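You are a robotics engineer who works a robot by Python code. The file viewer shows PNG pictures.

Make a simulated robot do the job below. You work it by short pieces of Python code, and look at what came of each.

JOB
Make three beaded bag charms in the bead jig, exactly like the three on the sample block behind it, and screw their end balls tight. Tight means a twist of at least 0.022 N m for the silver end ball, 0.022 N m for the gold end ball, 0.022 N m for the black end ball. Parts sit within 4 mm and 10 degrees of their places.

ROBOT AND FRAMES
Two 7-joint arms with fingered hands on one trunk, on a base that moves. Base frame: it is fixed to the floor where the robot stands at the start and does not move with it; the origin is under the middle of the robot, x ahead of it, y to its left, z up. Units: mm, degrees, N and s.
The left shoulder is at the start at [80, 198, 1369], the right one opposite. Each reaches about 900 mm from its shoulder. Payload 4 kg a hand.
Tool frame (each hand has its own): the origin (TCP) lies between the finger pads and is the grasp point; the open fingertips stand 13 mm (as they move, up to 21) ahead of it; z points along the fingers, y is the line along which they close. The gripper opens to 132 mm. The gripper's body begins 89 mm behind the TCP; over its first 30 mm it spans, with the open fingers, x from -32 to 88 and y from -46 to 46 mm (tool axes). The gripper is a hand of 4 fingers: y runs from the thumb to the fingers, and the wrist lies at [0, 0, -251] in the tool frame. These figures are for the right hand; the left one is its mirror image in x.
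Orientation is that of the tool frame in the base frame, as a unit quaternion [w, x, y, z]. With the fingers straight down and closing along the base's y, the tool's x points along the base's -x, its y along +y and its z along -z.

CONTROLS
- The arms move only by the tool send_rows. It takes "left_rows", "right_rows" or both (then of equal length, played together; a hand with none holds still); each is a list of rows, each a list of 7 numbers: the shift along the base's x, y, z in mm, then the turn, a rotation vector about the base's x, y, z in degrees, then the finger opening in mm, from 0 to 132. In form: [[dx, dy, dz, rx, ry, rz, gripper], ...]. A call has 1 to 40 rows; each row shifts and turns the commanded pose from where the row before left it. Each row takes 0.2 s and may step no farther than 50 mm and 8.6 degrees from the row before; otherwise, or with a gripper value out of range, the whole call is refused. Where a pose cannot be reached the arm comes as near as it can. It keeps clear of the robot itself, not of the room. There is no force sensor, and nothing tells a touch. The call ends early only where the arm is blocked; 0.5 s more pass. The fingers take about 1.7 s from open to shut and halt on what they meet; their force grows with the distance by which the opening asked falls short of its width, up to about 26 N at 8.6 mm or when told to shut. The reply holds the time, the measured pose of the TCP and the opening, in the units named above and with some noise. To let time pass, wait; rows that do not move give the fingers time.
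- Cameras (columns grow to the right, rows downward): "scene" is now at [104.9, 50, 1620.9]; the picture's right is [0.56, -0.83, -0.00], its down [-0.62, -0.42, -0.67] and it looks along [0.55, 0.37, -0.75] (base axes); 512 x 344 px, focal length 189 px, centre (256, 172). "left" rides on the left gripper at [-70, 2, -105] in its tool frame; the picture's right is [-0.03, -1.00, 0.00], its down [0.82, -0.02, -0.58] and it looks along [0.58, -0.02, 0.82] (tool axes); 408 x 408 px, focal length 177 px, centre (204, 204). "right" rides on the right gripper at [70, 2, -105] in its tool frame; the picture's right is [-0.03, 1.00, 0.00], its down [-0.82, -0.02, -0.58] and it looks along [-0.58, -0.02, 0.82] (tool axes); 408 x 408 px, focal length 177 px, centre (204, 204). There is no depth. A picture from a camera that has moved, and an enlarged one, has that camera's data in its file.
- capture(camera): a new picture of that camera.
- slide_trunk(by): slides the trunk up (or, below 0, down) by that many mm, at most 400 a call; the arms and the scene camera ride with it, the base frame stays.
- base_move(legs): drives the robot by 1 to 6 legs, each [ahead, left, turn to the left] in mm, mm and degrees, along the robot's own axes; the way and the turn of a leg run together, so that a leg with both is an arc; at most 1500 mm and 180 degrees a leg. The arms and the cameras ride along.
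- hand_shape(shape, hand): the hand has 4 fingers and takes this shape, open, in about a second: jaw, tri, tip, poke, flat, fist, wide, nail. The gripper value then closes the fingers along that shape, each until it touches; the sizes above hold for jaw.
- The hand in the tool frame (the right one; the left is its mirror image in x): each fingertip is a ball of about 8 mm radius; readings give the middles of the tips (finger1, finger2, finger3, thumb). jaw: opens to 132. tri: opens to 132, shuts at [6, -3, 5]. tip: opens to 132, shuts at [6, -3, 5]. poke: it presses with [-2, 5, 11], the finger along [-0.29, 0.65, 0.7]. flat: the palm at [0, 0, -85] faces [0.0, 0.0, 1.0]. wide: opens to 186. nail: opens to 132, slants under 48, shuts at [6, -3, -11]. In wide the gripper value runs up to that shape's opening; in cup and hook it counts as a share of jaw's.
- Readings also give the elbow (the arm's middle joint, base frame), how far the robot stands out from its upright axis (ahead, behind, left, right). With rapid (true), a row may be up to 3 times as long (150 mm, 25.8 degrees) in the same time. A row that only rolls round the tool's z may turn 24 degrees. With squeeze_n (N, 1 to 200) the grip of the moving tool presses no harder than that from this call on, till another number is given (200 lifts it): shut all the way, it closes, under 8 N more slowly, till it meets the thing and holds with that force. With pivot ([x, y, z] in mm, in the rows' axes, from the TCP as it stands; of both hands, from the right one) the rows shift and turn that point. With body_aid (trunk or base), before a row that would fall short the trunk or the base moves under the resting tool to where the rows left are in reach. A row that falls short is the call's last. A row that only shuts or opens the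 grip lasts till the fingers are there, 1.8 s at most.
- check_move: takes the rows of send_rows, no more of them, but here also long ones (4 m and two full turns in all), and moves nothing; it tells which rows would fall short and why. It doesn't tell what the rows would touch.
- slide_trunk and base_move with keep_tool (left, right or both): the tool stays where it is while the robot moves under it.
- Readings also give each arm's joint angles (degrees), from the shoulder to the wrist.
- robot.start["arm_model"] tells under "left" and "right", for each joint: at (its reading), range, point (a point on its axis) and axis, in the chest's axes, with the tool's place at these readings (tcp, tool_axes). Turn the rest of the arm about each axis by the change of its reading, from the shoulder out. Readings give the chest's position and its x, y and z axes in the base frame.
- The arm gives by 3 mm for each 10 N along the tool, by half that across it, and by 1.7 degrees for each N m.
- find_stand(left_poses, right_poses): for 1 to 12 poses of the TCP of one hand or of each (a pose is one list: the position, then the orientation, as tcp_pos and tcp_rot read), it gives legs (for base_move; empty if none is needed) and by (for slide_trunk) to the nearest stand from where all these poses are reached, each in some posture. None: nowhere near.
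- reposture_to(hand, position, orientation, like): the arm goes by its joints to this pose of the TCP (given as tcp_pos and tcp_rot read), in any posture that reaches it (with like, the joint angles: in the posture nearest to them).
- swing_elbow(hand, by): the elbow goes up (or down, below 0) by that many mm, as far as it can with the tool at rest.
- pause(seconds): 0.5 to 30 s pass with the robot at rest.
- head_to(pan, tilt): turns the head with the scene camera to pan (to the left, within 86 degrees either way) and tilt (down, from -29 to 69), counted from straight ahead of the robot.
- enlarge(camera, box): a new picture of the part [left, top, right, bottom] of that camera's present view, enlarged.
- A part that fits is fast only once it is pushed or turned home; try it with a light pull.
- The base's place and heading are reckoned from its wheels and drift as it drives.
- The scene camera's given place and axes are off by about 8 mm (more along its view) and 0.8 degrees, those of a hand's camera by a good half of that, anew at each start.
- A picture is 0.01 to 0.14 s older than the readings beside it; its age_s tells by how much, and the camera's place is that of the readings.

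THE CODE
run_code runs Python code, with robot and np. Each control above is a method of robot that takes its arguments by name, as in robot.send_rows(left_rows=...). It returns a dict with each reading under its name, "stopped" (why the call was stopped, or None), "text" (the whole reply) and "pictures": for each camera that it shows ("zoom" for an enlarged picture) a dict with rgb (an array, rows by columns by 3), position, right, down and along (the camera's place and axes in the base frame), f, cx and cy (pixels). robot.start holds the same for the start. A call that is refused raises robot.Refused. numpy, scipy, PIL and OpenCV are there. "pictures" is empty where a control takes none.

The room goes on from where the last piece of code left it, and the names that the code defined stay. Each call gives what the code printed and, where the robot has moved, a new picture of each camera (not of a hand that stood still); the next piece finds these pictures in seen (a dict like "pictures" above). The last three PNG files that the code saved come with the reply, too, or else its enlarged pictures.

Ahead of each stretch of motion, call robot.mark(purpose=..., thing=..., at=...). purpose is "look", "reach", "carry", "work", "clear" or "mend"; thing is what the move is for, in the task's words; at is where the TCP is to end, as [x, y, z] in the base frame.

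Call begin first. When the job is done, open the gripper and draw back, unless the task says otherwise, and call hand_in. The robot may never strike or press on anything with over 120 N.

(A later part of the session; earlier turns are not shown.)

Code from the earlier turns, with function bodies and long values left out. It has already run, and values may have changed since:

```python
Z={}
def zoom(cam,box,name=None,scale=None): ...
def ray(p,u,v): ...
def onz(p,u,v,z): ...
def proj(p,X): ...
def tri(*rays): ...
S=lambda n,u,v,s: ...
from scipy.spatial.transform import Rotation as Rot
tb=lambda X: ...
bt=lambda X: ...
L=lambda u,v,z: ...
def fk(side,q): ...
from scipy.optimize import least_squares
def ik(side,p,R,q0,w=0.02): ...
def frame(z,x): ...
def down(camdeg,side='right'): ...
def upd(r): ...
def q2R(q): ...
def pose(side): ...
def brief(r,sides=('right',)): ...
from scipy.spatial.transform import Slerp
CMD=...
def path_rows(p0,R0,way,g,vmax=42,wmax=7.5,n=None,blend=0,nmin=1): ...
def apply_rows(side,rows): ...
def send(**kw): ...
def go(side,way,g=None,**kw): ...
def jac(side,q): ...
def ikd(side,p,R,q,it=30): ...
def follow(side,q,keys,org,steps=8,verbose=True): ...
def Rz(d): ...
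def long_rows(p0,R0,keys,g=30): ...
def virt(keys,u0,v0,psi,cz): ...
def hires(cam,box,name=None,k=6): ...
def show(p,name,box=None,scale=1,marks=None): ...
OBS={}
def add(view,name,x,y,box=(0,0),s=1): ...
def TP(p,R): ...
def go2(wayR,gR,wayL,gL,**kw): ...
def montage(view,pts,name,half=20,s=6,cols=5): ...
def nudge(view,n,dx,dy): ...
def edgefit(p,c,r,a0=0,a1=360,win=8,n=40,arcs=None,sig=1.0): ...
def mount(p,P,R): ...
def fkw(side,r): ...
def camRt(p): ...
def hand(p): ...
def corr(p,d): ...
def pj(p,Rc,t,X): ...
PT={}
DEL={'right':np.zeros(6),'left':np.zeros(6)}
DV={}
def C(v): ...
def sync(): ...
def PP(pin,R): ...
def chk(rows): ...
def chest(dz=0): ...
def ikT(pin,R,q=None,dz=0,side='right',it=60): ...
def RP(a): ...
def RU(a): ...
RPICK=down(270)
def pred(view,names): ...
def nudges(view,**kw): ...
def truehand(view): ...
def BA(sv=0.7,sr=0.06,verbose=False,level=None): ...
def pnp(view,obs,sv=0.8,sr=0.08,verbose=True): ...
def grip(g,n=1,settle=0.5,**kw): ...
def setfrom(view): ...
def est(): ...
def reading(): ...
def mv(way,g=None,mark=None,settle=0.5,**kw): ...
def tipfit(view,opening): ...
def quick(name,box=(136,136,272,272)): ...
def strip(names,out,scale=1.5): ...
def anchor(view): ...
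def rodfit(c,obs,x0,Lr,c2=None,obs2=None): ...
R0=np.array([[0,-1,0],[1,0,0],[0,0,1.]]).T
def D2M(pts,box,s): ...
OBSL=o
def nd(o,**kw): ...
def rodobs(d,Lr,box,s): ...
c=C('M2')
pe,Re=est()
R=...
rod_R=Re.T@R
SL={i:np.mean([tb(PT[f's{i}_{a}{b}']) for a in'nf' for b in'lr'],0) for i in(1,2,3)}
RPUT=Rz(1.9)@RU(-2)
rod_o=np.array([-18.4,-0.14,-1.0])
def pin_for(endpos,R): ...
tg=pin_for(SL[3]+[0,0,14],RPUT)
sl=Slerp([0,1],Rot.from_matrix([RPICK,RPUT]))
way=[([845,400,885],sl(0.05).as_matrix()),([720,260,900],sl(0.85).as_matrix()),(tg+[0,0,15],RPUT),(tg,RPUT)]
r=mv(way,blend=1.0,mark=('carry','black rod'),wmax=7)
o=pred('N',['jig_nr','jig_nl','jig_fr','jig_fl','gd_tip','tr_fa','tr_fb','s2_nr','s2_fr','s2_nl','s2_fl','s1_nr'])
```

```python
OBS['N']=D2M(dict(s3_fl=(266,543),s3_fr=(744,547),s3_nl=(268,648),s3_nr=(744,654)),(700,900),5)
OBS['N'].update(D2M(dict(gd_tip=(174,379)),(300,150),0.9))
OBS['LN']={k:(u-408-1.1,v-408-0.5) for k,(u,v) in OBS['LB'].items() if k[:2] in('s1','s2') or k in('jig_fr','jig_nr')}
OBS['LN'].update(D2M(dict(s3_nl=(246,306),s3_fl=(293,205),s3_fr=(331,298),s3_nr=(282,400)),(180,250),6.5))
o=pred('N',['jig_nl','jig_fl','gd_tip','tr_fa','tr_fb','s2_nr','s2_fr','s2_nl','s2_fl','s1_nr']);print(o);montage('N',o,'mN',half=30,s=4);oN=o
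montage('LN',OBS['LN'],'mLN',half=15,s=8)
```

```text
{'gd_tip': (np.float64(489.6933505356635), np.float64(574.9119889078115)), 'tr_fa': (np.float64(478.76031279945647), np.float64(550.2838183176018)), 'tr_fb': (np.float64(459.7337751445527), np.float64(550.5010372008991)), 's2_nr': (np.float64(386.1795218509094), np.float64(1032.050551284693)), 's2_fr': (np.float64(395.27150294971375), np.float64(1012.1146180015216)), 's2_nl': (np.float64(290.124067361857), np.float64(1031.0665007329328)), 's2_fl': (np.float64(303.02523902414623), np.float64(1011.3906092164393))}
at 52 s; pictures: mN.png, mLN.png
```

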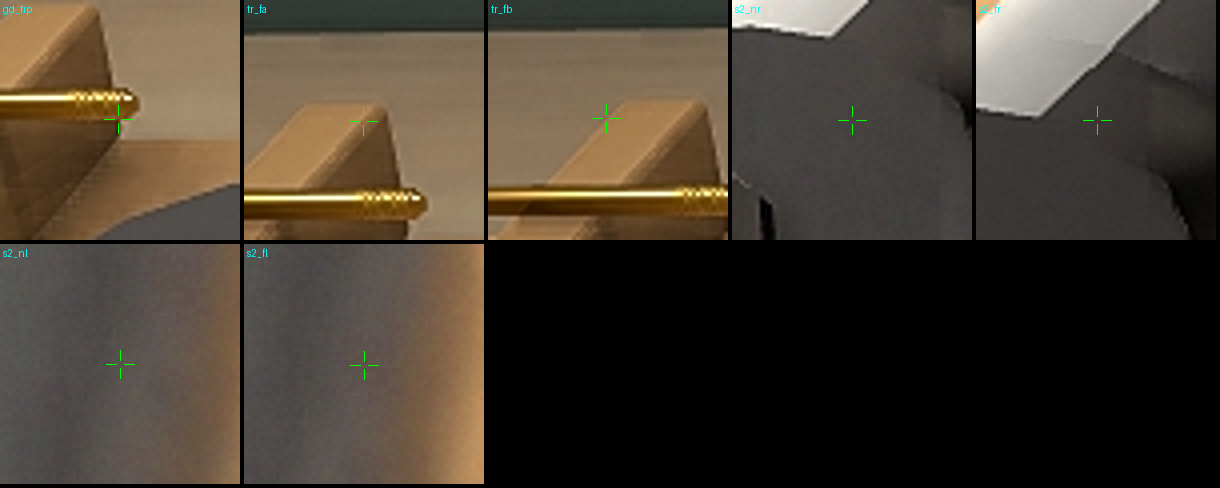

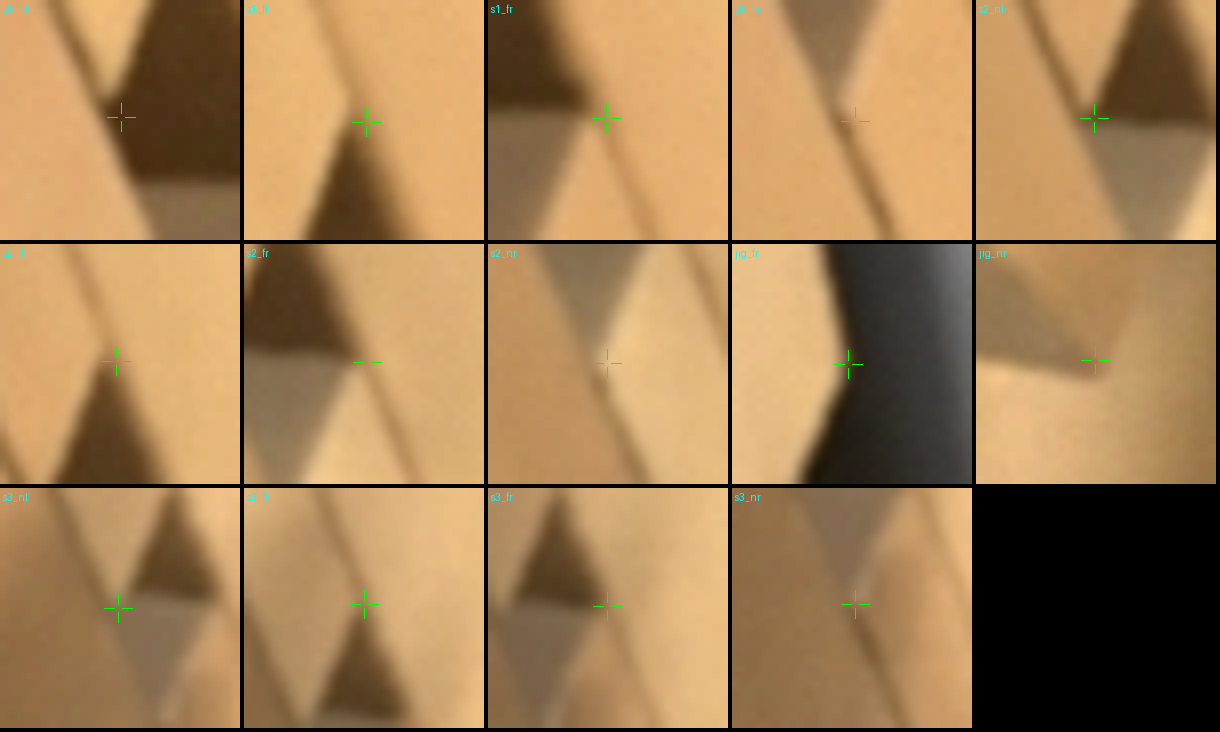

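```python
k=6/8
OBS['LN']=nd(OBS['LN'],s1_nl=(-14*k,-6*k),s1_fl=(-10*k,-14*k),s1_fr=(-12*k,-8*k),s1_nr=(-12*k,-4*k),s2_nl=(-4*k,0),s2_fl=(-6*k,-6*k),s2_fr=(-6*k,-4*k),s2_nr=(-8*k,0),jig_nr=(6*k,20*k))
OBS['N'].update(nd({n:oN[n] for n in('gd_tip','tr_fa','tr_fb')},gd_tip=(20*1.5,-16*1.5),tr_fa=(19*1.5,-16*1.5),tr_fb=(17*1.5,-16*1.5)))
OBS['N']['jig_nr']=(300+712/0.9,150+926/0.9)
OBS['N'].pop('jig_nr');OBS.pop('H',None)
BA(sv=1.0,sr=0.08,verbose=['s3_nl','s3_nr','s3_fl','s3_fr','s1_nl','gd_tip','tr_fa'])
SL={i:np.mean([tb(PT[f's{i}_{a}{b}']) for a in'nf' for b in'lr'],0) for i in(1,2,3)};print(SL)
print(setfrom('N')[0]);pe,Re=est()
obsN=[((0,6.9,2),(700+201/5,900+321/5)),((0,-6.9,2),(700+674/5,900+318/5)),((6.7,0,2),(700+432/5,900+133/5)),((88.3,0,0),(300+416/0.9,150+122/0.9)),((23.6,0,0),(300+434/0.9,150+599/0.9))]
obsL=[((0,7,-2),(180+622/6.5,250+284/6.5)),((0,7,2),(180+584/6.5,250+374/6.5)),((0,-7,2),(180+613/6.5,250+452/6.5)),((88.3,0,0),(920/1.3,447/1.3))]
Rup=np.array([[0,0,1],[0,1,0],[-1,0,0.]]).T
o,R=rodfit(C('N'),obsN,(SL[3]+[0,0,14],Rup),88.3,C('LN'),obsL)
print(o-SL[3],np.degrees(R[:,0][:2]),np.degrees(np.arctan2(-R[0,1],R[1,1])))
for X,uv in obsN: print(proj(C('N'),bt(o+R@np.array(X)))-uv)
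for X,uv in obsL: print('L',proj(C('LN'),bt(o+R@np.array(X)))-uv)
```

```text
dR [ 4.23  4.75 -5.71  0.43  0.19 -0.32] sd [0.35 0.47 0.75 0.17 0.11 0.25] dL [-9.87 -2.86  6.8   0.94  1.51  2.36]
A rms 0.88 max 2.2 [ 1.23  1.1  -0.57 -0.03  0.07  0.01]
B rms 0.80 max 2.5 [-0.82  0.62 -0.18  0.14 -0.14  0.06]
LB rms 1.96 max 7.9 [-0.95 -0.1   0.65  0.01 -0.01 -0.02]
C rms 0.67 max 1.9 [-0.16  0.39 -0.74  0.03 -0.05 -0.03]
D rms 0.88 max 2.1 [ 0.39 -0.13 -0.67 -0.01  0.03 -0.05]
G rms 0.30 max 0.6 [ 1.71 -0.35 -0.11  0.03  0.    0.03]
N rms 0.57 max 0.9 [-1.21 -1.63  4.03 -0.2   0.07 -0.03]
LN rms 1.09 max 4.3 [-1.24 -0.55  1.23  0.02  0.04  0.06]
gd_tip [901.75 344.99 819.66] [0.77 0.87 1.24]
s1_nl [676.14 377.49 826.82] [0.88 0.8  1.14]
s3_fl [682.52 237.01 830.58] [0.95 0.83 1.17]
s3_fr [682.67 222.43 830.77] [1.03 0.88 1.2 ]
s3_nl [678.52 236.58 830.24] [0.95 0.84 1.18]
s3_nr [678.43 222.32 830.57] [1.03 0.89 1.21]
tr_fa [930.81 358.03 818.29] [0.87 1.02 1.24]
{1: array([678.54, 369.79, 827.01]), 2: array([679.78, 299.53, 828.6 ]), 3: array([680.53, 229.59, 830.54])}
[683.94 231.34 858.6 ]
rod fit rms 6.13 end [680.81 231.1  842.03] axis [-0.01 -0.    1.  ] width [-0.09  1.    0.  ] tip [680.34 230.66 930.33] sd [0.11 0.08 0.07 0.85 0.14 0.08]
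[ 0.28  1.51 11.49] [-0.31 -0.28] 5.282599677654478
[-0.52  5.72]
[2.38 2.13]
[0.67 4.4 ]
[ -0.85 -17.64]
[0.59 5.33]
L [-3.82 -8.31]
L [-4.24 -5.58]
L [-4.52 -8.39]
L [-6.83 -1.18]
at 52 s; pictures: none, as the robot has not moved
```

```python
for v in OBS: OBS[v].pop('jig_nr',None)
PT.pop('jig_nr',None);DEL['left']=np.zeros(6);DV['LB']=np.zeros(6);DV['LN']=np.zeros(6);DV['N']=np.zeros(6)
for i in range(2): BA(sv=1.0,sr=0.08,verbose=['s3_nl','s3_nr','s3_fl','s3_fr','s1_nl','gd_tip','tr_fa'] if i else False)
SL={i:np.mean([tb(PT[f's{i}_{a}{b}']) for a in'nf' for b in'lr'],0) for i in(1,2,3)};print(SL)
print(setfrom('N')[0]);pe,Re=est()
o,R=rodfit(C('N'),obsN,(SL[3]+[0,0,14],Rup),88.3,C('LN'),obsL)
print(o-SL[3],np.degrees(R[:,0][:2]),np.degrees(np.arctan2(-R[0,1],R[1,1])))
for X,uv in obsN: print(proj(C('N'),bt(o+R@np.array(X)))-uv)
for X,uv in obsL: print('L',proj(C('LN'),bt(o+R@np.array(X)))-uv)
```

```text
dR [ 3.89  4.09 -5.94  0.17  0.34 -0.46] sd [0.3  0.37 0.67 0.11 0.08 0.18] dL [-1.99  0.57  0.32  0.08  0.28 -0.23]
A rms 0.54 max 1.6 [ 0.84  0.25 -0.1   0.    0.05  0.01]
B rms 0.47 max 1.3 [-1.17 -0.21  0.03  0.01 -0.09  0.02]
LB rms 0.80 max 2.2 [ 0.01 -0.04  0.16  0.    0.01  0.  ]
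C rms 0.44 max 1.1 [-0.45  0.11 -0.57  0.02 -0.02 -0.01]
D rms 0.93 max 2.4 [ 0.2  -0.33 -0.66 -0.    0.03 -0.04]
G rms 0.27 max 0.6 [ 1.52 -0.5   0.44  0.01  0.01  0.  ]
N rms 0.42 max 0.8 [-0.31 -0.03  0.27 -0.03  0.01 -0.  ]
LN rms 0.58 max 1.7 [-0.22  0.1  -0.12  0.    0.   -0.01]
dR [ 3.89  4.09 -5.94  0.17  0.34 -0.46] sd [0.3  0.37 0.67 0.11 0.08 0.18] dL [-1.99  0.57  0.32  0.08  0.28 -0.23]
A rms 0.54 max 1.6 [ 0.84  0.25 -0.1   0.    0.05  0.01]
B rms 0.47 max 1.3 [-1.17 -0.21  0.03  0.01 -0.09  0.02]
LB rms 0.80 max 2.2 [ 0.01 -0.04  0.16  0.    0.01  0.  ]
C rms 0.44 max 1.1 [-0.45  0.11 -0.57  0.02 -0.02 -0.01]
D rms 0.93 max 2.4 [ 0.2  -0.33 -0.66 -0.    0.03 -0.04]
G rms 0.27 max 0.6 [ 1.52 -0.5   0.44  0.01  0.01  0.  ]
N rms 0.42 max 0.8 [-0.31 -0.03  0.27 -0.03  0.01 -0.  ]
LN rms 0.58 max 1.7 [-0.22  0.1  -0.12  0.    0.   -0.01]
gd_tip [902.16 345.37 818.86] [0.72 0.78 1.01]
s1_nl [676.83 376.47 827.47] [0.7  0.66 0.82]
s3_fl [682.96 236.44 827.54] [0.78 0.69 0.82]
s3_fr [683.25 221.45 827.45] [0.83 0.71 0.82]
s3_nl [678.84 236.05 827.37] [0.78 0.7  0.82]
s3_nr [678.92 221.34 827.35] [0.84 0.71 0.82]
tr_fa [931.22 358.56 817.49] [0.8  0.9  1.02]
{1: array([679.15, 368.89, 827.47]), 2: array([680.11, 298.86, 827.46]), 3: array([680.99, 228.82, 827.43])}
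[680.21 230.38 859.66]
rod fit rms 0.71 end [680.06 230.37 841.  ] axis [0.05 0.   1.  ] width [-0.05  1.    0.  ] tip [684.3  230.51 929.19] sd [0.11 0.08 0.07 0.9  0.14 0.1 ]
[-0.93  1.55 13.57] [2.75 0.09] 3.029414818661553
[-0.18  0.93]
[ 0.3  -0.19]
[-0.28  0.19]
[-0.01 -1.09]
[0.26 1.29]
L [ 0.37 -1.88]
L [0.14 0.53]
L [ 0.78 -0.01]
L [-0.49 -0.38]
at 52 s; pictures: none, as the robot has not moved
```

```python
rod_o=Re.T@(o-pe);rod_R=Re.T@R;print(rod_o)
RPUT2=Rz(-1.6)@Re
r=mv([(pin_for(SL[3]+[0,0,7],RPUT2),RPUT2),(pin_for(SL[3]+[0,0,3],RPUT2),RPUT2)],n=3)
def look_slot(tag):
    a=robot.enlarge(camera='right',box=[167,200,235,268])['pictures']['zoom'];a['cam']='right';Z['R'+tag]=a
    b=robot.enlarge(camera='left',box=[286,70,354,138])['pictures']['zoom'];b['cam']='left';Z['L'+tag]=b
    return a,b
def gam(p,g=0.7): q=dict(p);q['rgb']=np.clip(255*(p['rgb']/255.)**g,0,255).astype(np.uint8);return q
a,b=look_slot('1');show(gam(a),'N1',(110,120,310,300),5);show(gam(b),'LN1',(96,238,256,358),6.5)
```

```text
[-18.64   0.05  -0.84]
t 53.3 rows 3 read [682.12 228.85 851.9 ] diff [0.97 0.02 2.82] rot [-0.01 -0.08  0.04] open 12.7 q [-83.6, -44.7, 66.6, 32.6, 49.2, 133.9, -13.1]
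at 53 s; pictures: scene, right, N1.png, LN1.png
```

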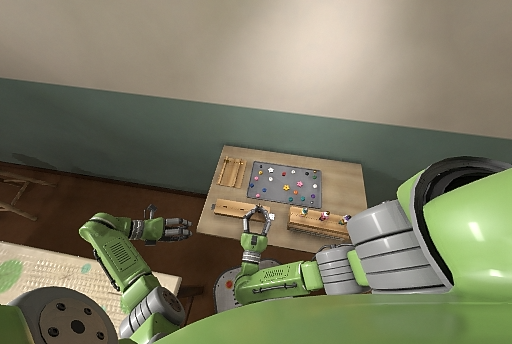

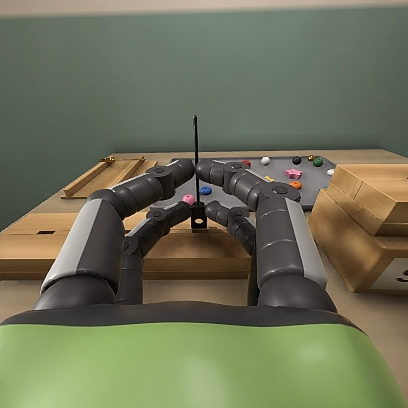

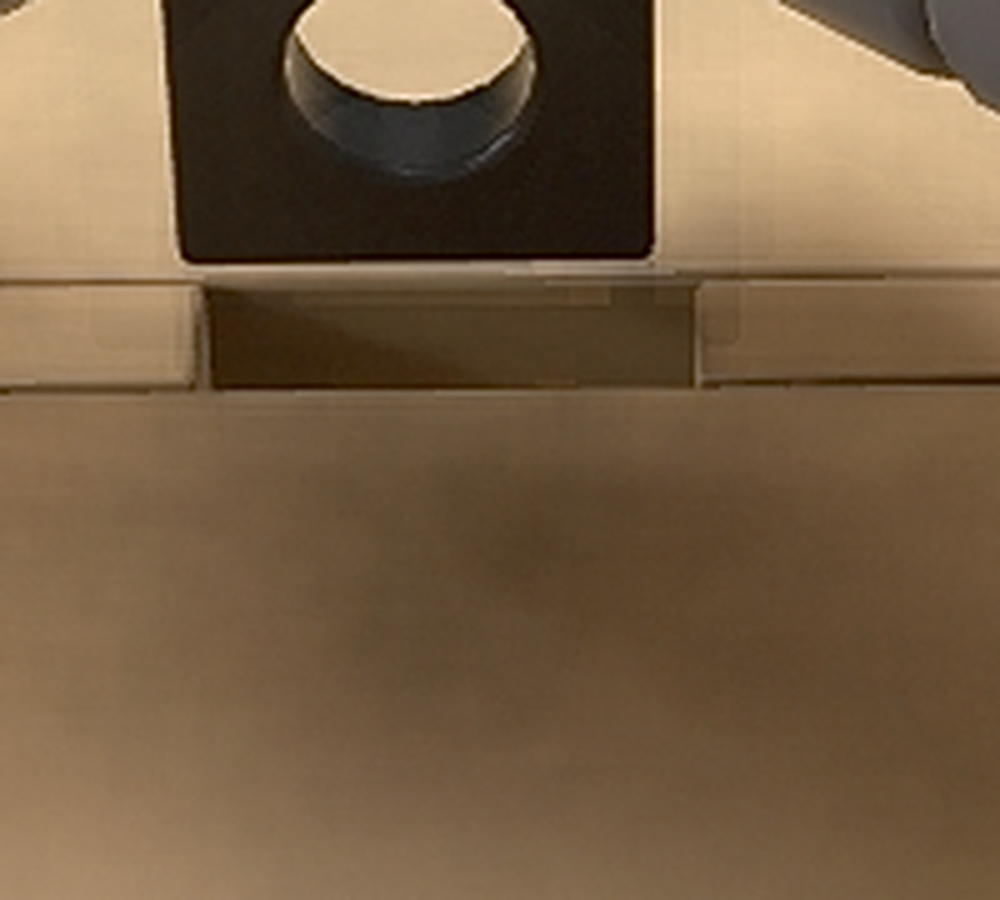

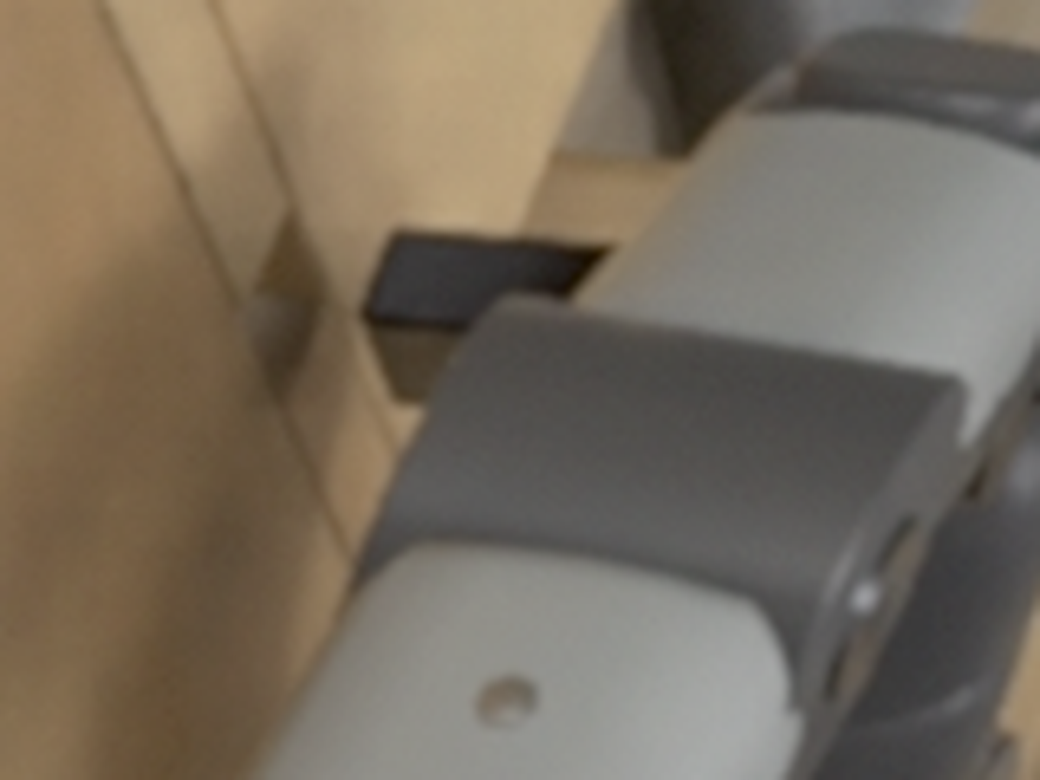

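```python
def slot_off(tag,i,slotR,headR,slotL,headL,boxR=(110,120),sR=5,boxL=(96,238),sL=6.5):
    vr,vl='R'+tag,'L'+tag
    pnp(vr,{f's{i}_{k}':v for k,v in D2M(slotR,boxR,sR).items()},sv=1.5,sr=0.1)
    pnp(vl,{f's{i}_{k}':v for k,v in D2M(slotL,boxL,sL).items()},sv=0.5,sr=0.05)
    hR=D2M(headR,boxR,sR);hL=D2M(headL,boxL,sL)
    oR=[((0,6.9,2),hR['l']),((0,-6.9,2),hR['r'])];ML=dict(fl=(0,7,-2),nl=(0,7,2),nr=(0,-7,2));oL=[(ML[k],v) for k,v in hL.items()]
    Rw=est()[1]@rod_R;cr,cl=C(vr),C(vl)
    f=lambda x:np.concatenate([proj(c,bt(x[:3]+Rz(x[3])@Rw@np.array(X,float)))-uv for c,ob in((cr,oR),(cl,oL)) for X,uv in ob]+[[x[3]/1.0]])
    s=least_squares(f,np.r_[SL[i],0]);Rw=Rz(s.x[3])@Rw
    print('offset',s.x[:3]-SL[i],'yaw',np.degrees(np.arctan2(-Rw[0,1],Rw[1,1])),'res',s.fun)
    return s.x[:3]-SL[i]
SLOTL3=dict(nl=(246,306),fl=(293,205),fr=(331,298),nr=(282,400))
d=slot_off('1',3,dict(fl=(203,285),fr=(699,280),nl=(203,391),nr=(699,385)),dict(l=(183,261),r=(654,258)),SLOTL3,dict(fl=(398,232),nl=(361,318),nr=(394,401)))
```

```text
pnp R1 [-0.45  0.38  0.02 -0.01 -0.01  0.  ] rms 0.59 max 1.1
pnp L1 [-0.08  0.04  0.05 -0.   -0.   -0.  ] rms 0.34 max 0.6
offset [-0.05  0.79  4.53] yaw 1.5816104276504983 res [-0.31  1.09  0.35 -0.17  0.32 -2.03  0.15  0.68  0.8   0.82  0.15]
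at 53 s; pictures: none, as the robot has not moved
```

```python
def rel(d,dyaw=0,**kw):
    pe,Re=est();return mv([(pe+np.array(d,float),Rz(dyaw)@Re)],**kw)
r=rel([0.05,-0.8,-3.6],dyaw=-0.4,n=2)
a,b=look_slot('2');show(gam(a),'N1',(110,120,310,300),5);show(gam(b),'LN1',(96,238,256,358),6.5)
```

```text
t 54.6 rows 2 read [681.92 227.19 847.78] diff [ 0.72 -0.84  2.29] rot [-0.11  0.19 -0.05] open 12.7 q [-83.5, -43.7, 65.8, 32.0, 49.3, 134.3, -12.9]
at 55 s; pictures: scene, right, N1.png, LN1.png
```

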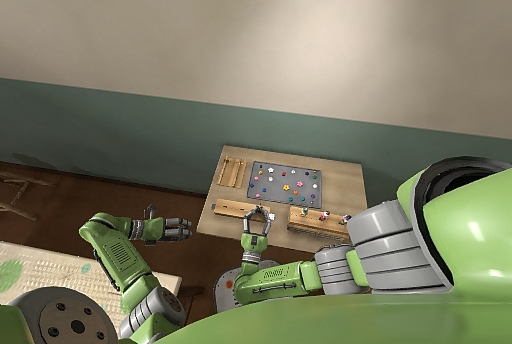

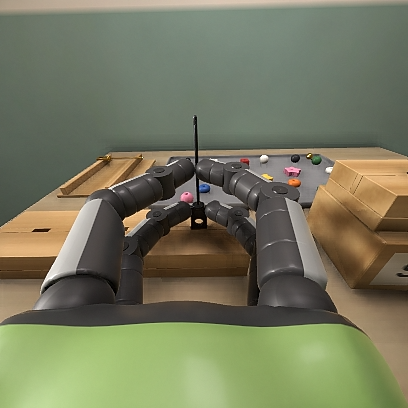

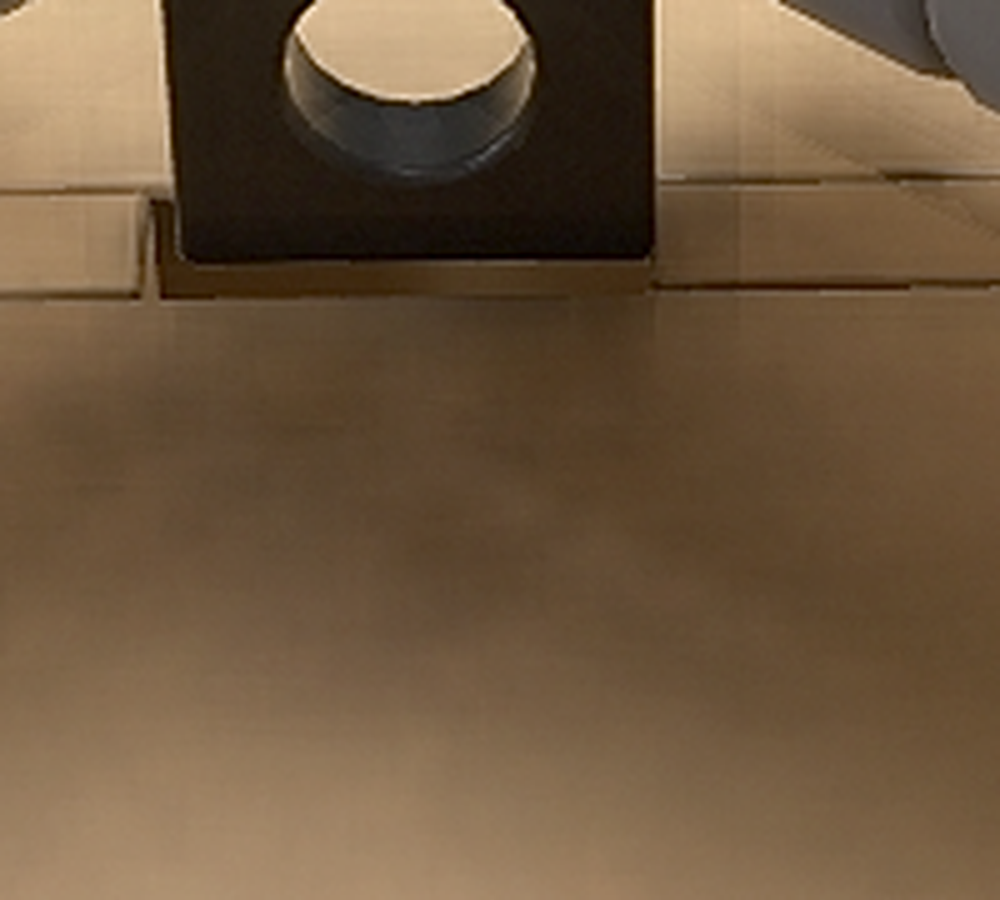

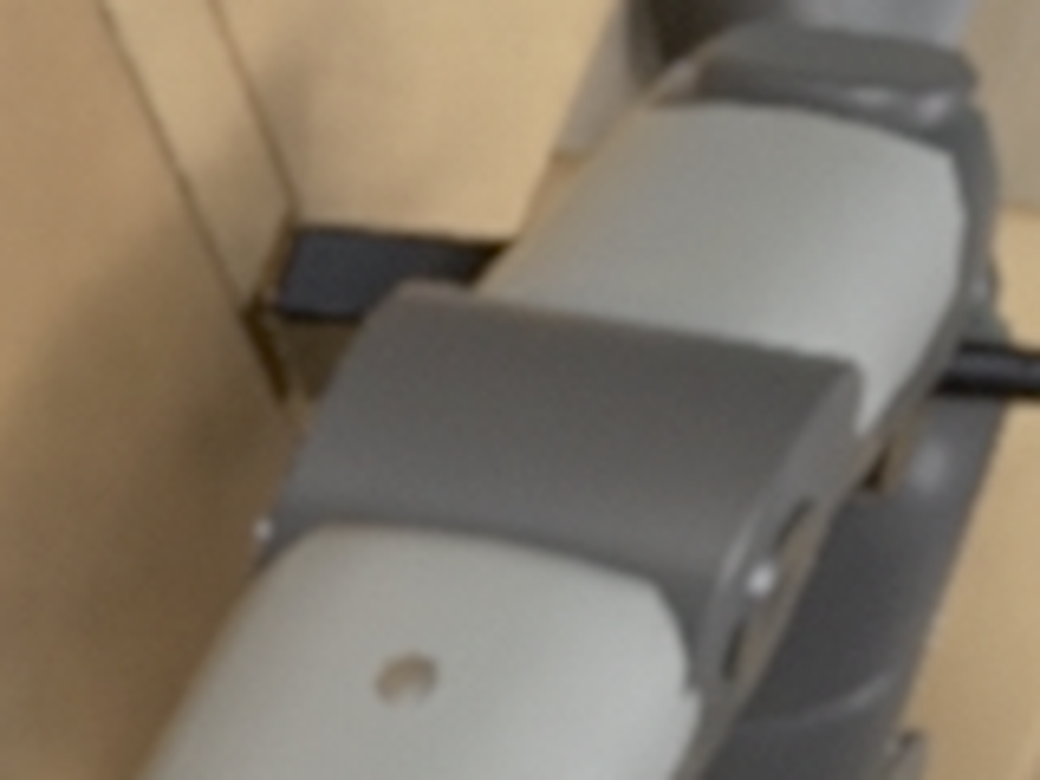

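```python
d=slot_off('2',3,dict(fl=(149,192),nl=(150,299),nr=(654,293)),dict(l=(183,261),r=(654,258)),SLOTL3,dict(fl=(302,226),nl=(266,313),nr=(298,396)))
pe,Re=est()
r=mv([(pe+[-d[0],-d[1],-0.3],Re),(pe+[-d[0],-d[1],-d[2]-3],Re)],n=3,vmax=2)
a,b=look_slot('3');show(gam(a),'N1',(110,40,310,220),5);show(gam(b),'LN1',(96,238,256,358),6.5)
```

```text
pnp R2 [ 0.34  0.45  0.29 -0.01  0.   -0.01] rms 0.68 max 1.4
pnp L2 [-0.08 -0.01  0.03 -0.   -0.   -0.  ] rms 0.34 max 0.6
offset [ 0.08 -0.58  0.74] yaw 1.3072818239927406 res [-0.14  1.85  0.19  0.53  0.89 -2.14  0.68  0.23  1.83  0.55  0.28]
t 56.2 rows 3 read [682.15 227.9  842.59] diff [ 1.03 -0.71  0.84] rot [-0.07  0.01  0.03] open 12.7 q [-83.4, -42.8, 64.9, 31.5, 49.6, 134.1, -12.3]
at 56 s; pictures: scene, right, N1.png, LN1.png
```

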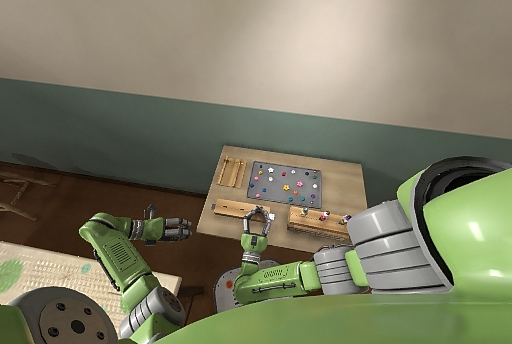

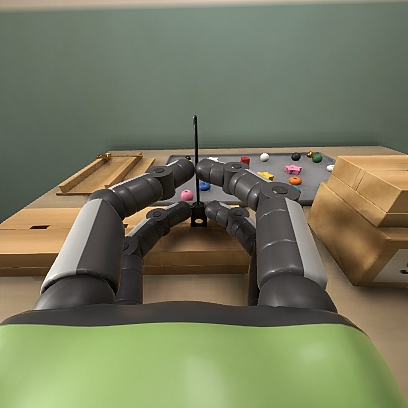

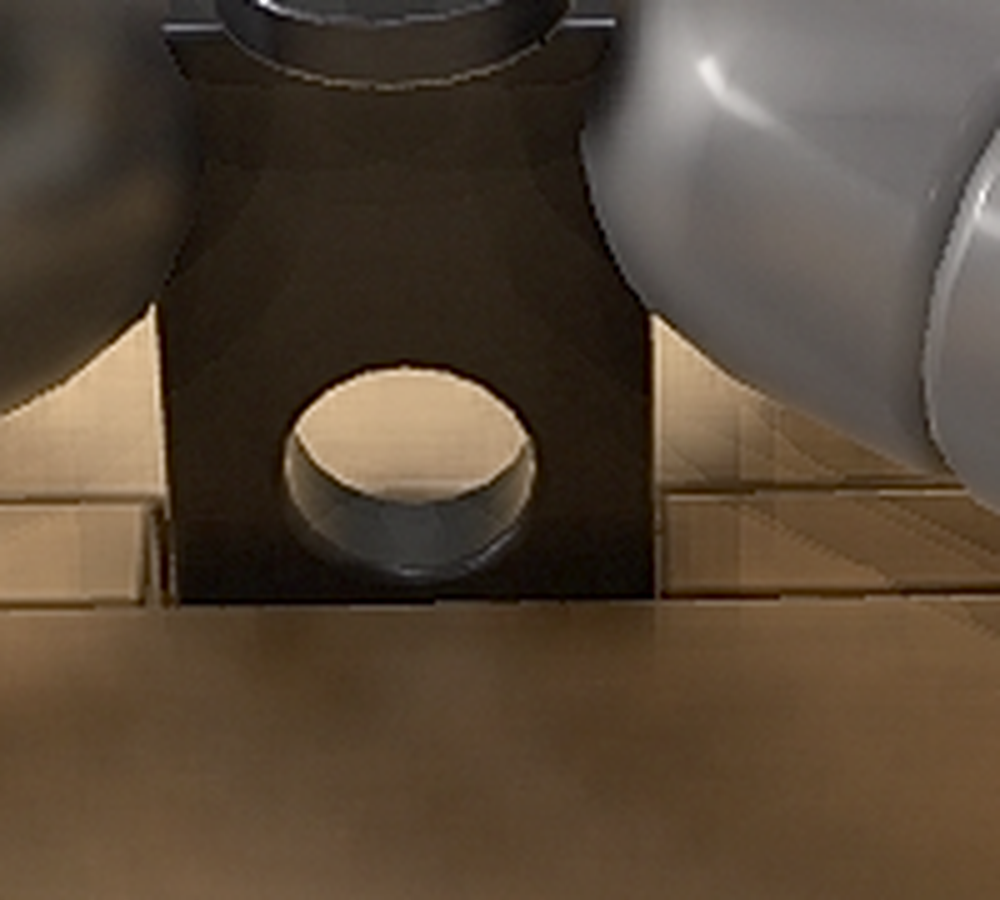

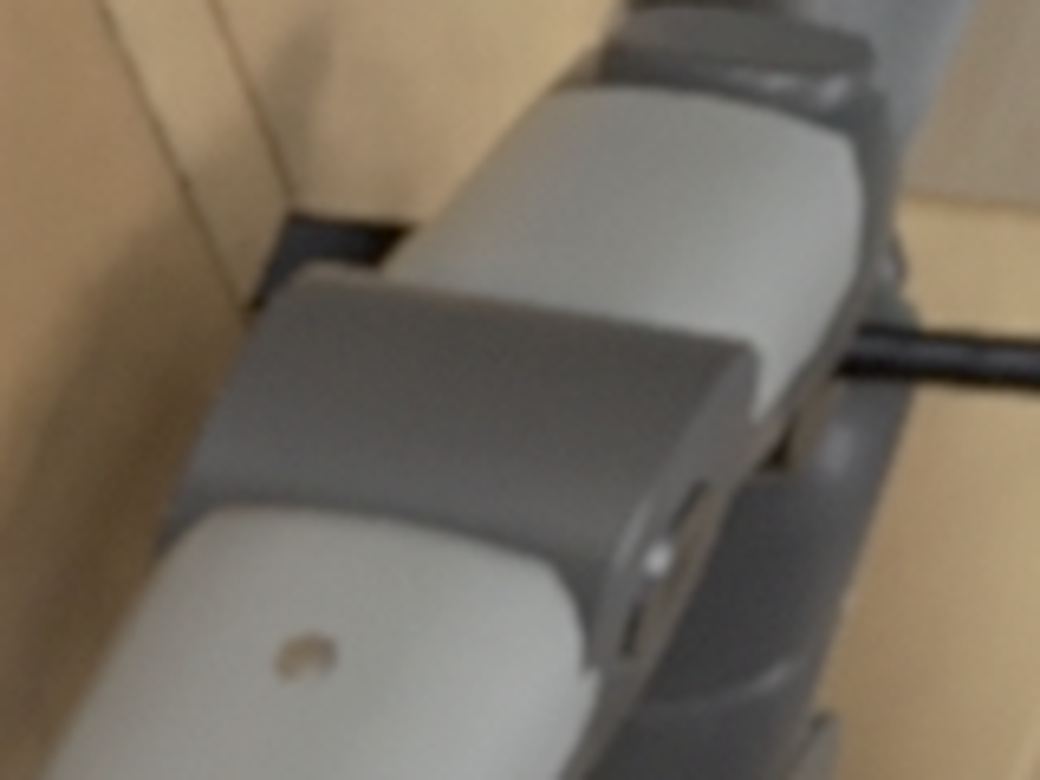

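```python
r=rel([-0.1,0,-5],n=3,settle=0)
a,b=look_slot('4')
robot.mark(purpose='clear',thing='black rod',at=list(map(float,CMD['right'][0])))
r=grip(26,settle=0)
a,b=look_slot('5');strip(['R4','R5','L4','L5'],'Q',1)
p=hires('left',[272,68,408,204],'LN2');show('LN2','LN1',scale=1.3)
```

```text
t 57.3 rows 3 read [681.92 227.34 837.49] diff [ 0.9  -1.26  0.74] rot [-0.07  0.01  0.03] open 12.7 q [-83.5, -41.6, 63.6, 30.9, 49.9, 133.9, -11.4]
t 58.4 open 26.9 [[17.4, 20.9, 4.8], [-18.2, 22.0, 4.8], [-18.9, -21.4, 6.0], [18.6, -21.3, 4.5]]
at 58 s; pictures: scene, right, Q.png, LN1.png
```

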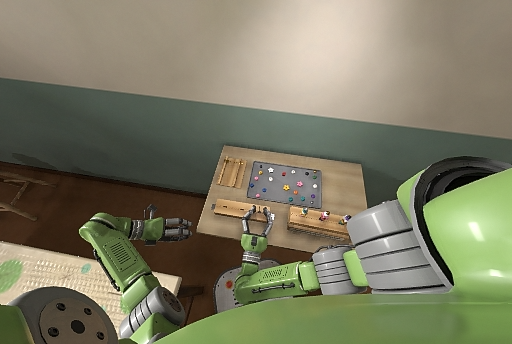

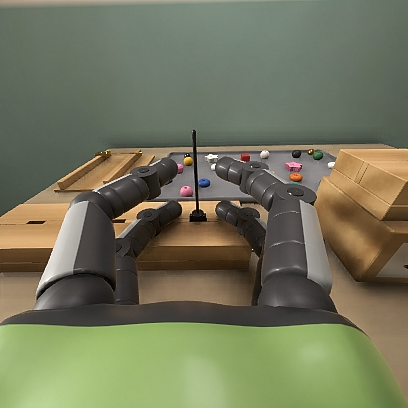

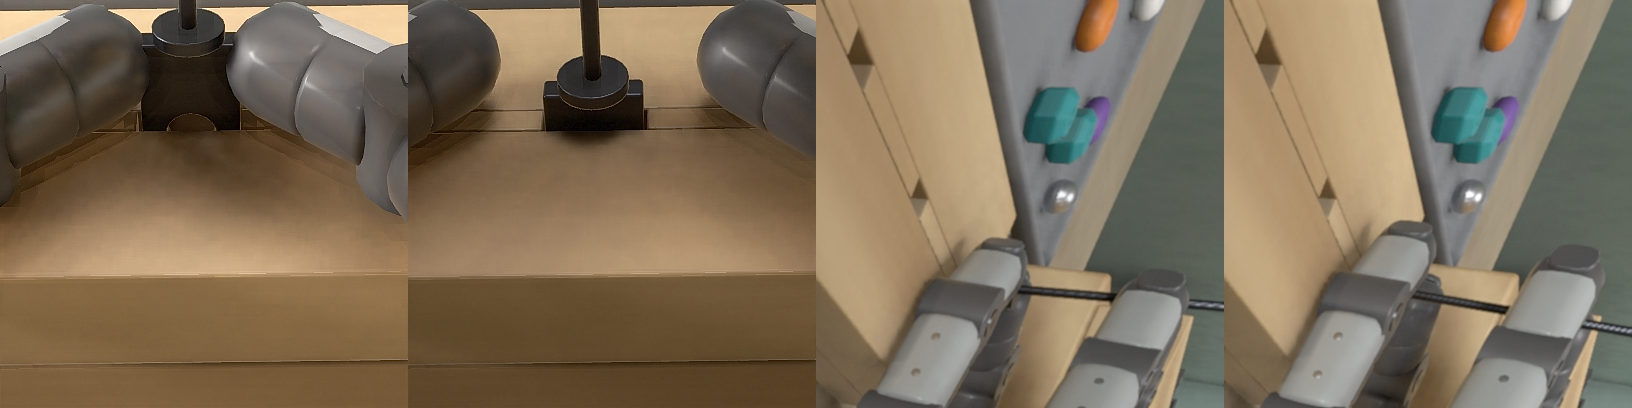

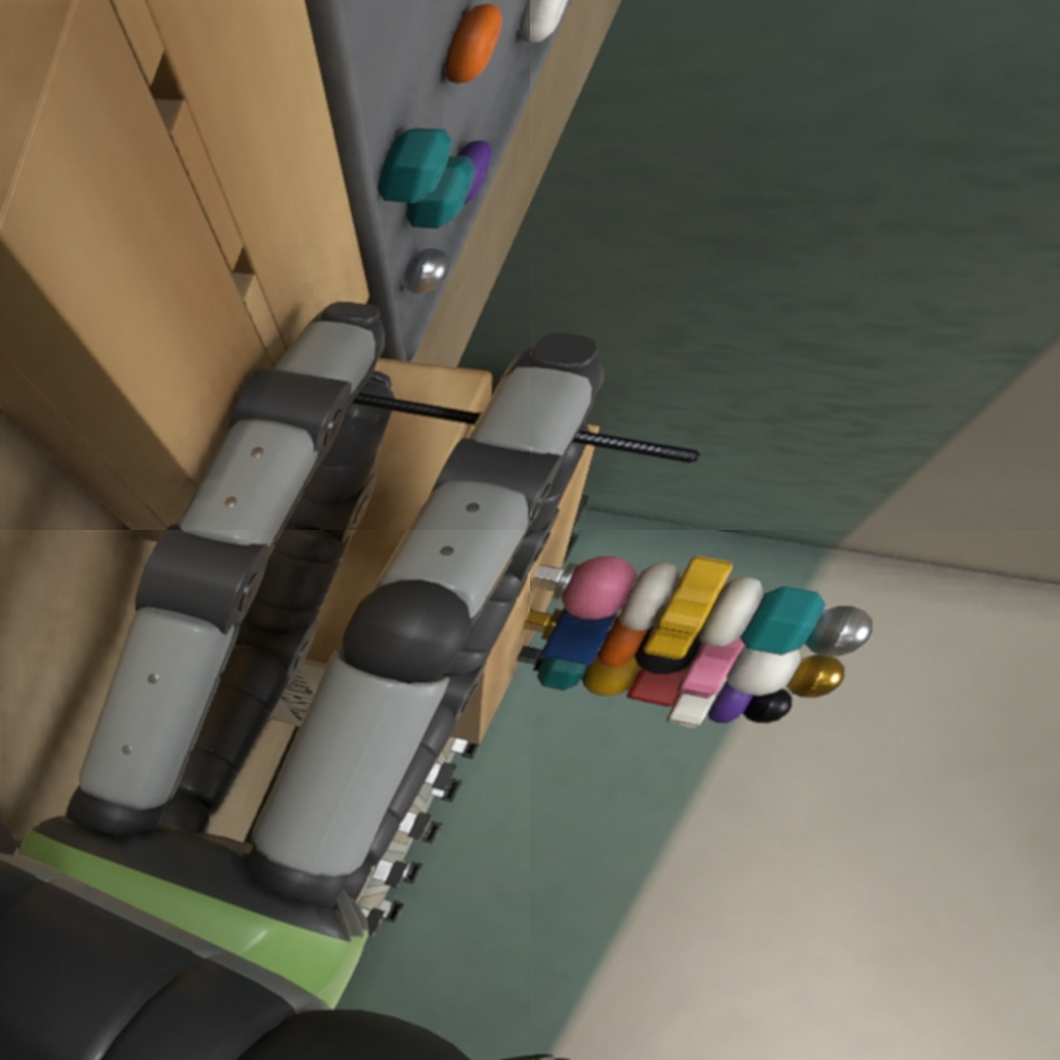

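```python
p=hires('right',[136,68,272,272],'O');
pe,Re=est();sl=Slerp([0,1],Rot.from_matrix([Re,RPICK]))
way=[(pe+[-22,0,14],Re),([665,290,900],sl(0.2).as_matrix()),([860,430,885],sl(0.95).as_matrix()),([902,442.5,836],RPICK)]
w=[PP(*x) for x in way];rows=path_rows(*CMD['right'][:2],w,26,blend=0.5,wmax=7.2)
for i,x in enumerate(rows):
    if i>=len(rows)//2: x[6]=9
assert chk(rows)
robot.mark(purpose='reach',thing='gold rod',at=list(map(float,w[-1][0])))
r=send(right_rows=rows);r=upd(robot.pause(seconds=0.5));brief(r)
p=hires('right',[0,0,408,272],'P');show('P','P1',(700,300,2300,1500),0.8)
```

```text
t 63.4 stopped None chest [243.9, 293.0, 1327.8]
right [670.1, 738.6, 842.6] [0.003, 0.831, -0.556, -0.001] open 9.1 q [-18.5, 37.7, 23.1, 26.8, 146.4, 106.3, 10.2]
   tips [[18.9, 12.6, 4.7], [-18.0, 11.8, 5.2], [-17.6, -11.9, 5.1], [17.6, -11.5, 5.0]]
at 63 s; pictures: scene, right, P1.png
```

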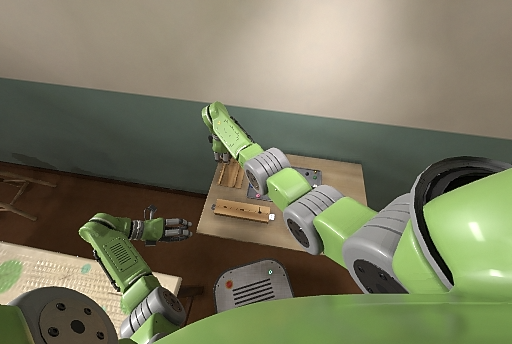

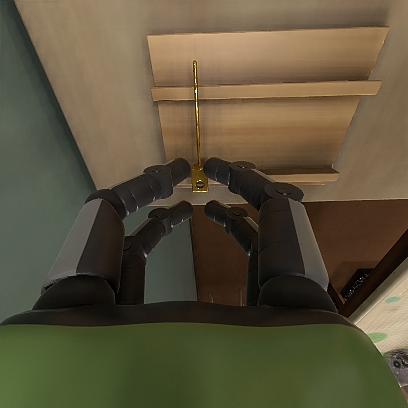

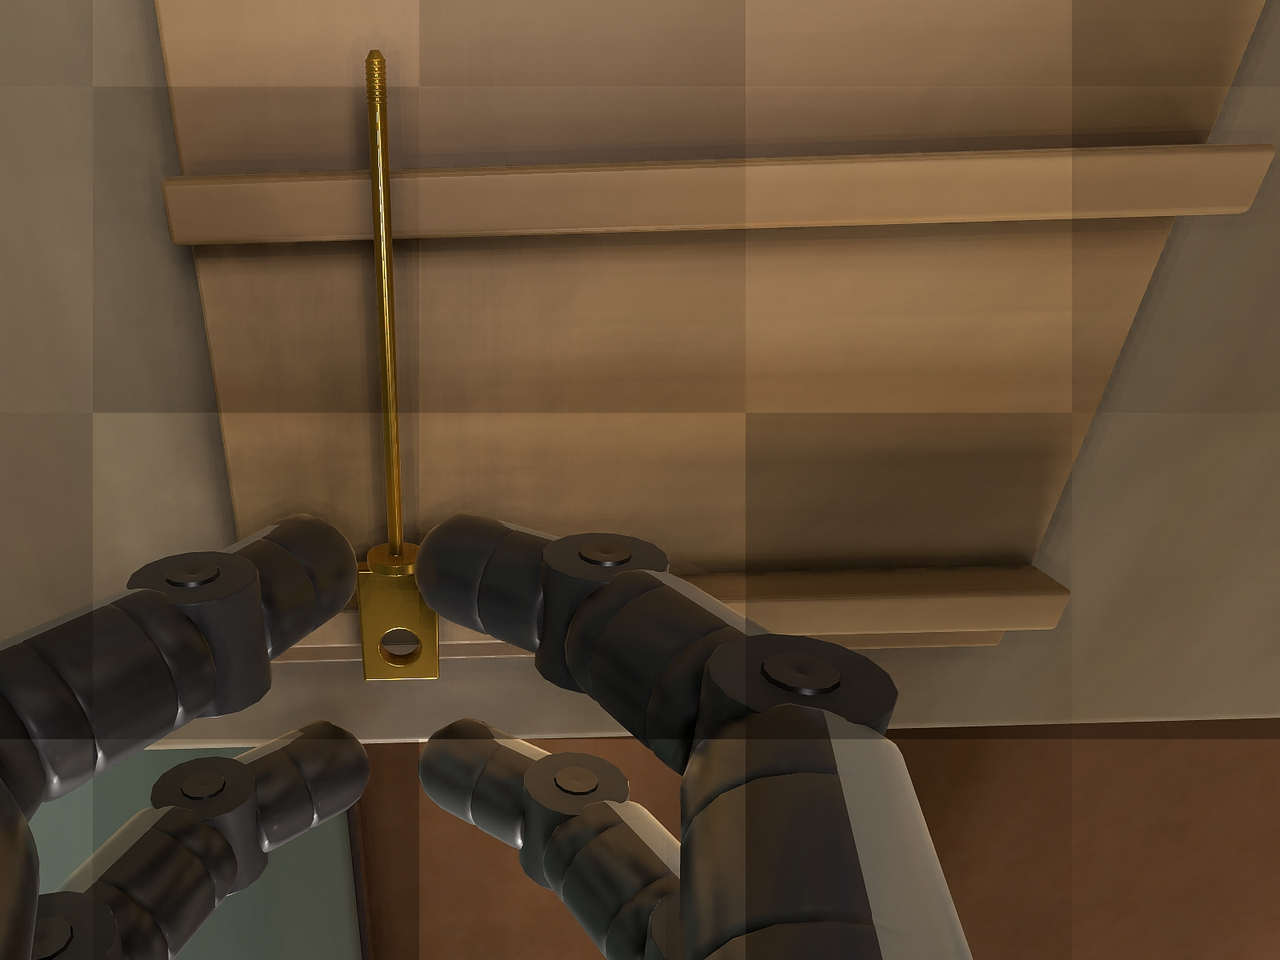

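```python
o=D2M(dict(tr_fa=(163.5,180),tr_fb=(175,243),tr_na=(1273.5,147),tr_nb=(1248,210),gd_tip=(375,52)),(700,300),0.8)
pnp('P',o,sv=1.5,sr=0.1);print(setfrom('P'));c=C('P')
b=D2M(dict(fl=(365,679),nl=(437,678),hr_a=(1069,592),hr_b=(1057,627),hr_c=(480,641)),(700,300),0.8)
B={k:tb(onz(c,*uv,{'fl':820.8,'nl':820.8}.get(k,817.5))) for k,uv in b.items()};print(B)
end=(B['fl']+B['nl'])/2;print(end);ug=end[0]
assert abs(end[1]-435)<1.5
r=mv([([ug,end[1]+7.6,829],RPICK),([ug,end[1]+7.3,820.0],RPICK)],vmax=8,blend=0.3,settle=0)
quick('q0',(150,150,260,260))
r=mv([([ug,435.6,820.2],RPICK)],n=3,settle=0,g=6,mark=('work','gold rod'))
quick('q1',(150,150,260,260));print(r['right_fingertips'])
w=[PP(*x) for x in [([ug,438,825],RPICK),([ug,436,833],RPICK),([ug,413.8,832],RPICK),([ug,413.8,827],RPICK)]]
rows=path_rows(*CMD['right'][:2],w,21,vmax=10,blend=0.35);assert chk(rows)
robot.mark(purpose='reach',thing='gold rod',at=list(map(float,w[-1][0])))
r=send(right_rows=rows);r=upd(robot.pause(seconds=0.5));brief(r)
quick('q2',(150,150,260,260));strip(['q0','q1','q2'],'Q',1.25)
p=hires('right',[0,0,408,272],'R');show('R','R1',(800,400,2400,1600),0.8)
```

```text
pnp P [ 0.13 -0.97  0.01  0.02  0.04  0.  ] rms 1.27 max 3.2
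(array([902.88, 442.43, 837.94]), array([[-0.  , -1.  , -0.01],
       [-1.  ,  0.  , -0.  ],
       [ 0.  ,  0.01, -1.  ]]))
{'fl': array([908.09, 435.02, 820.8 ]), 'nl': array([894.9 , 435.09, 820.8 ]), 'hr_a': array([783.05, 421.81, 817.5 ]), 'hr_b': array([782.32, 428.73, 817.5 ]), 'hr_c': array([886.95, 429.39, 817.5 ])}
[901.5  435.06 820.8 ]
t 64.5 rows 4 read [902.87 442.88 819.99] diff [ 1.38  0.52 -0.01] rot [-0.03 -0.16 -0.17] open 9.1 q [-18.8, 39.0, 19.4, 26.4, 148.1, 102.1, 12.4]
t 65.5 rows 3 read [903.26 436.   819.79] diff [ 1.77  0.4  -0.41] rot [-0.03 -0.16 -0.17] open 6.4 q [-18.2, 36.5, 21.6, 27.8, 147.4, 103.5, 11.3]
[[18.0, 11.6, 4.6], [-18.3, 11.5, 5.2], [-18.0, -9.7, 4.2], [18.4, -11.4, 5.1]]
t 67.5 stopped None chest [243.8, 292.7, 1327.8]
right [681.6, 714.1, 831.9] [-0.001, 0.831, -0.556, 0.001] open 21.4 q [-16.6, 29.8, 28.1, 31.4, 145.2, 108.2, 7.3]
   tips [[17.3, 18.2, 5.6], [-17.7, 19.4, 4.5], [-18.2, -17.9, 4.9], [17.4, -19.0, 5.3]]
at 68 s; pictures: scene, right, Q.png, R1.png
```

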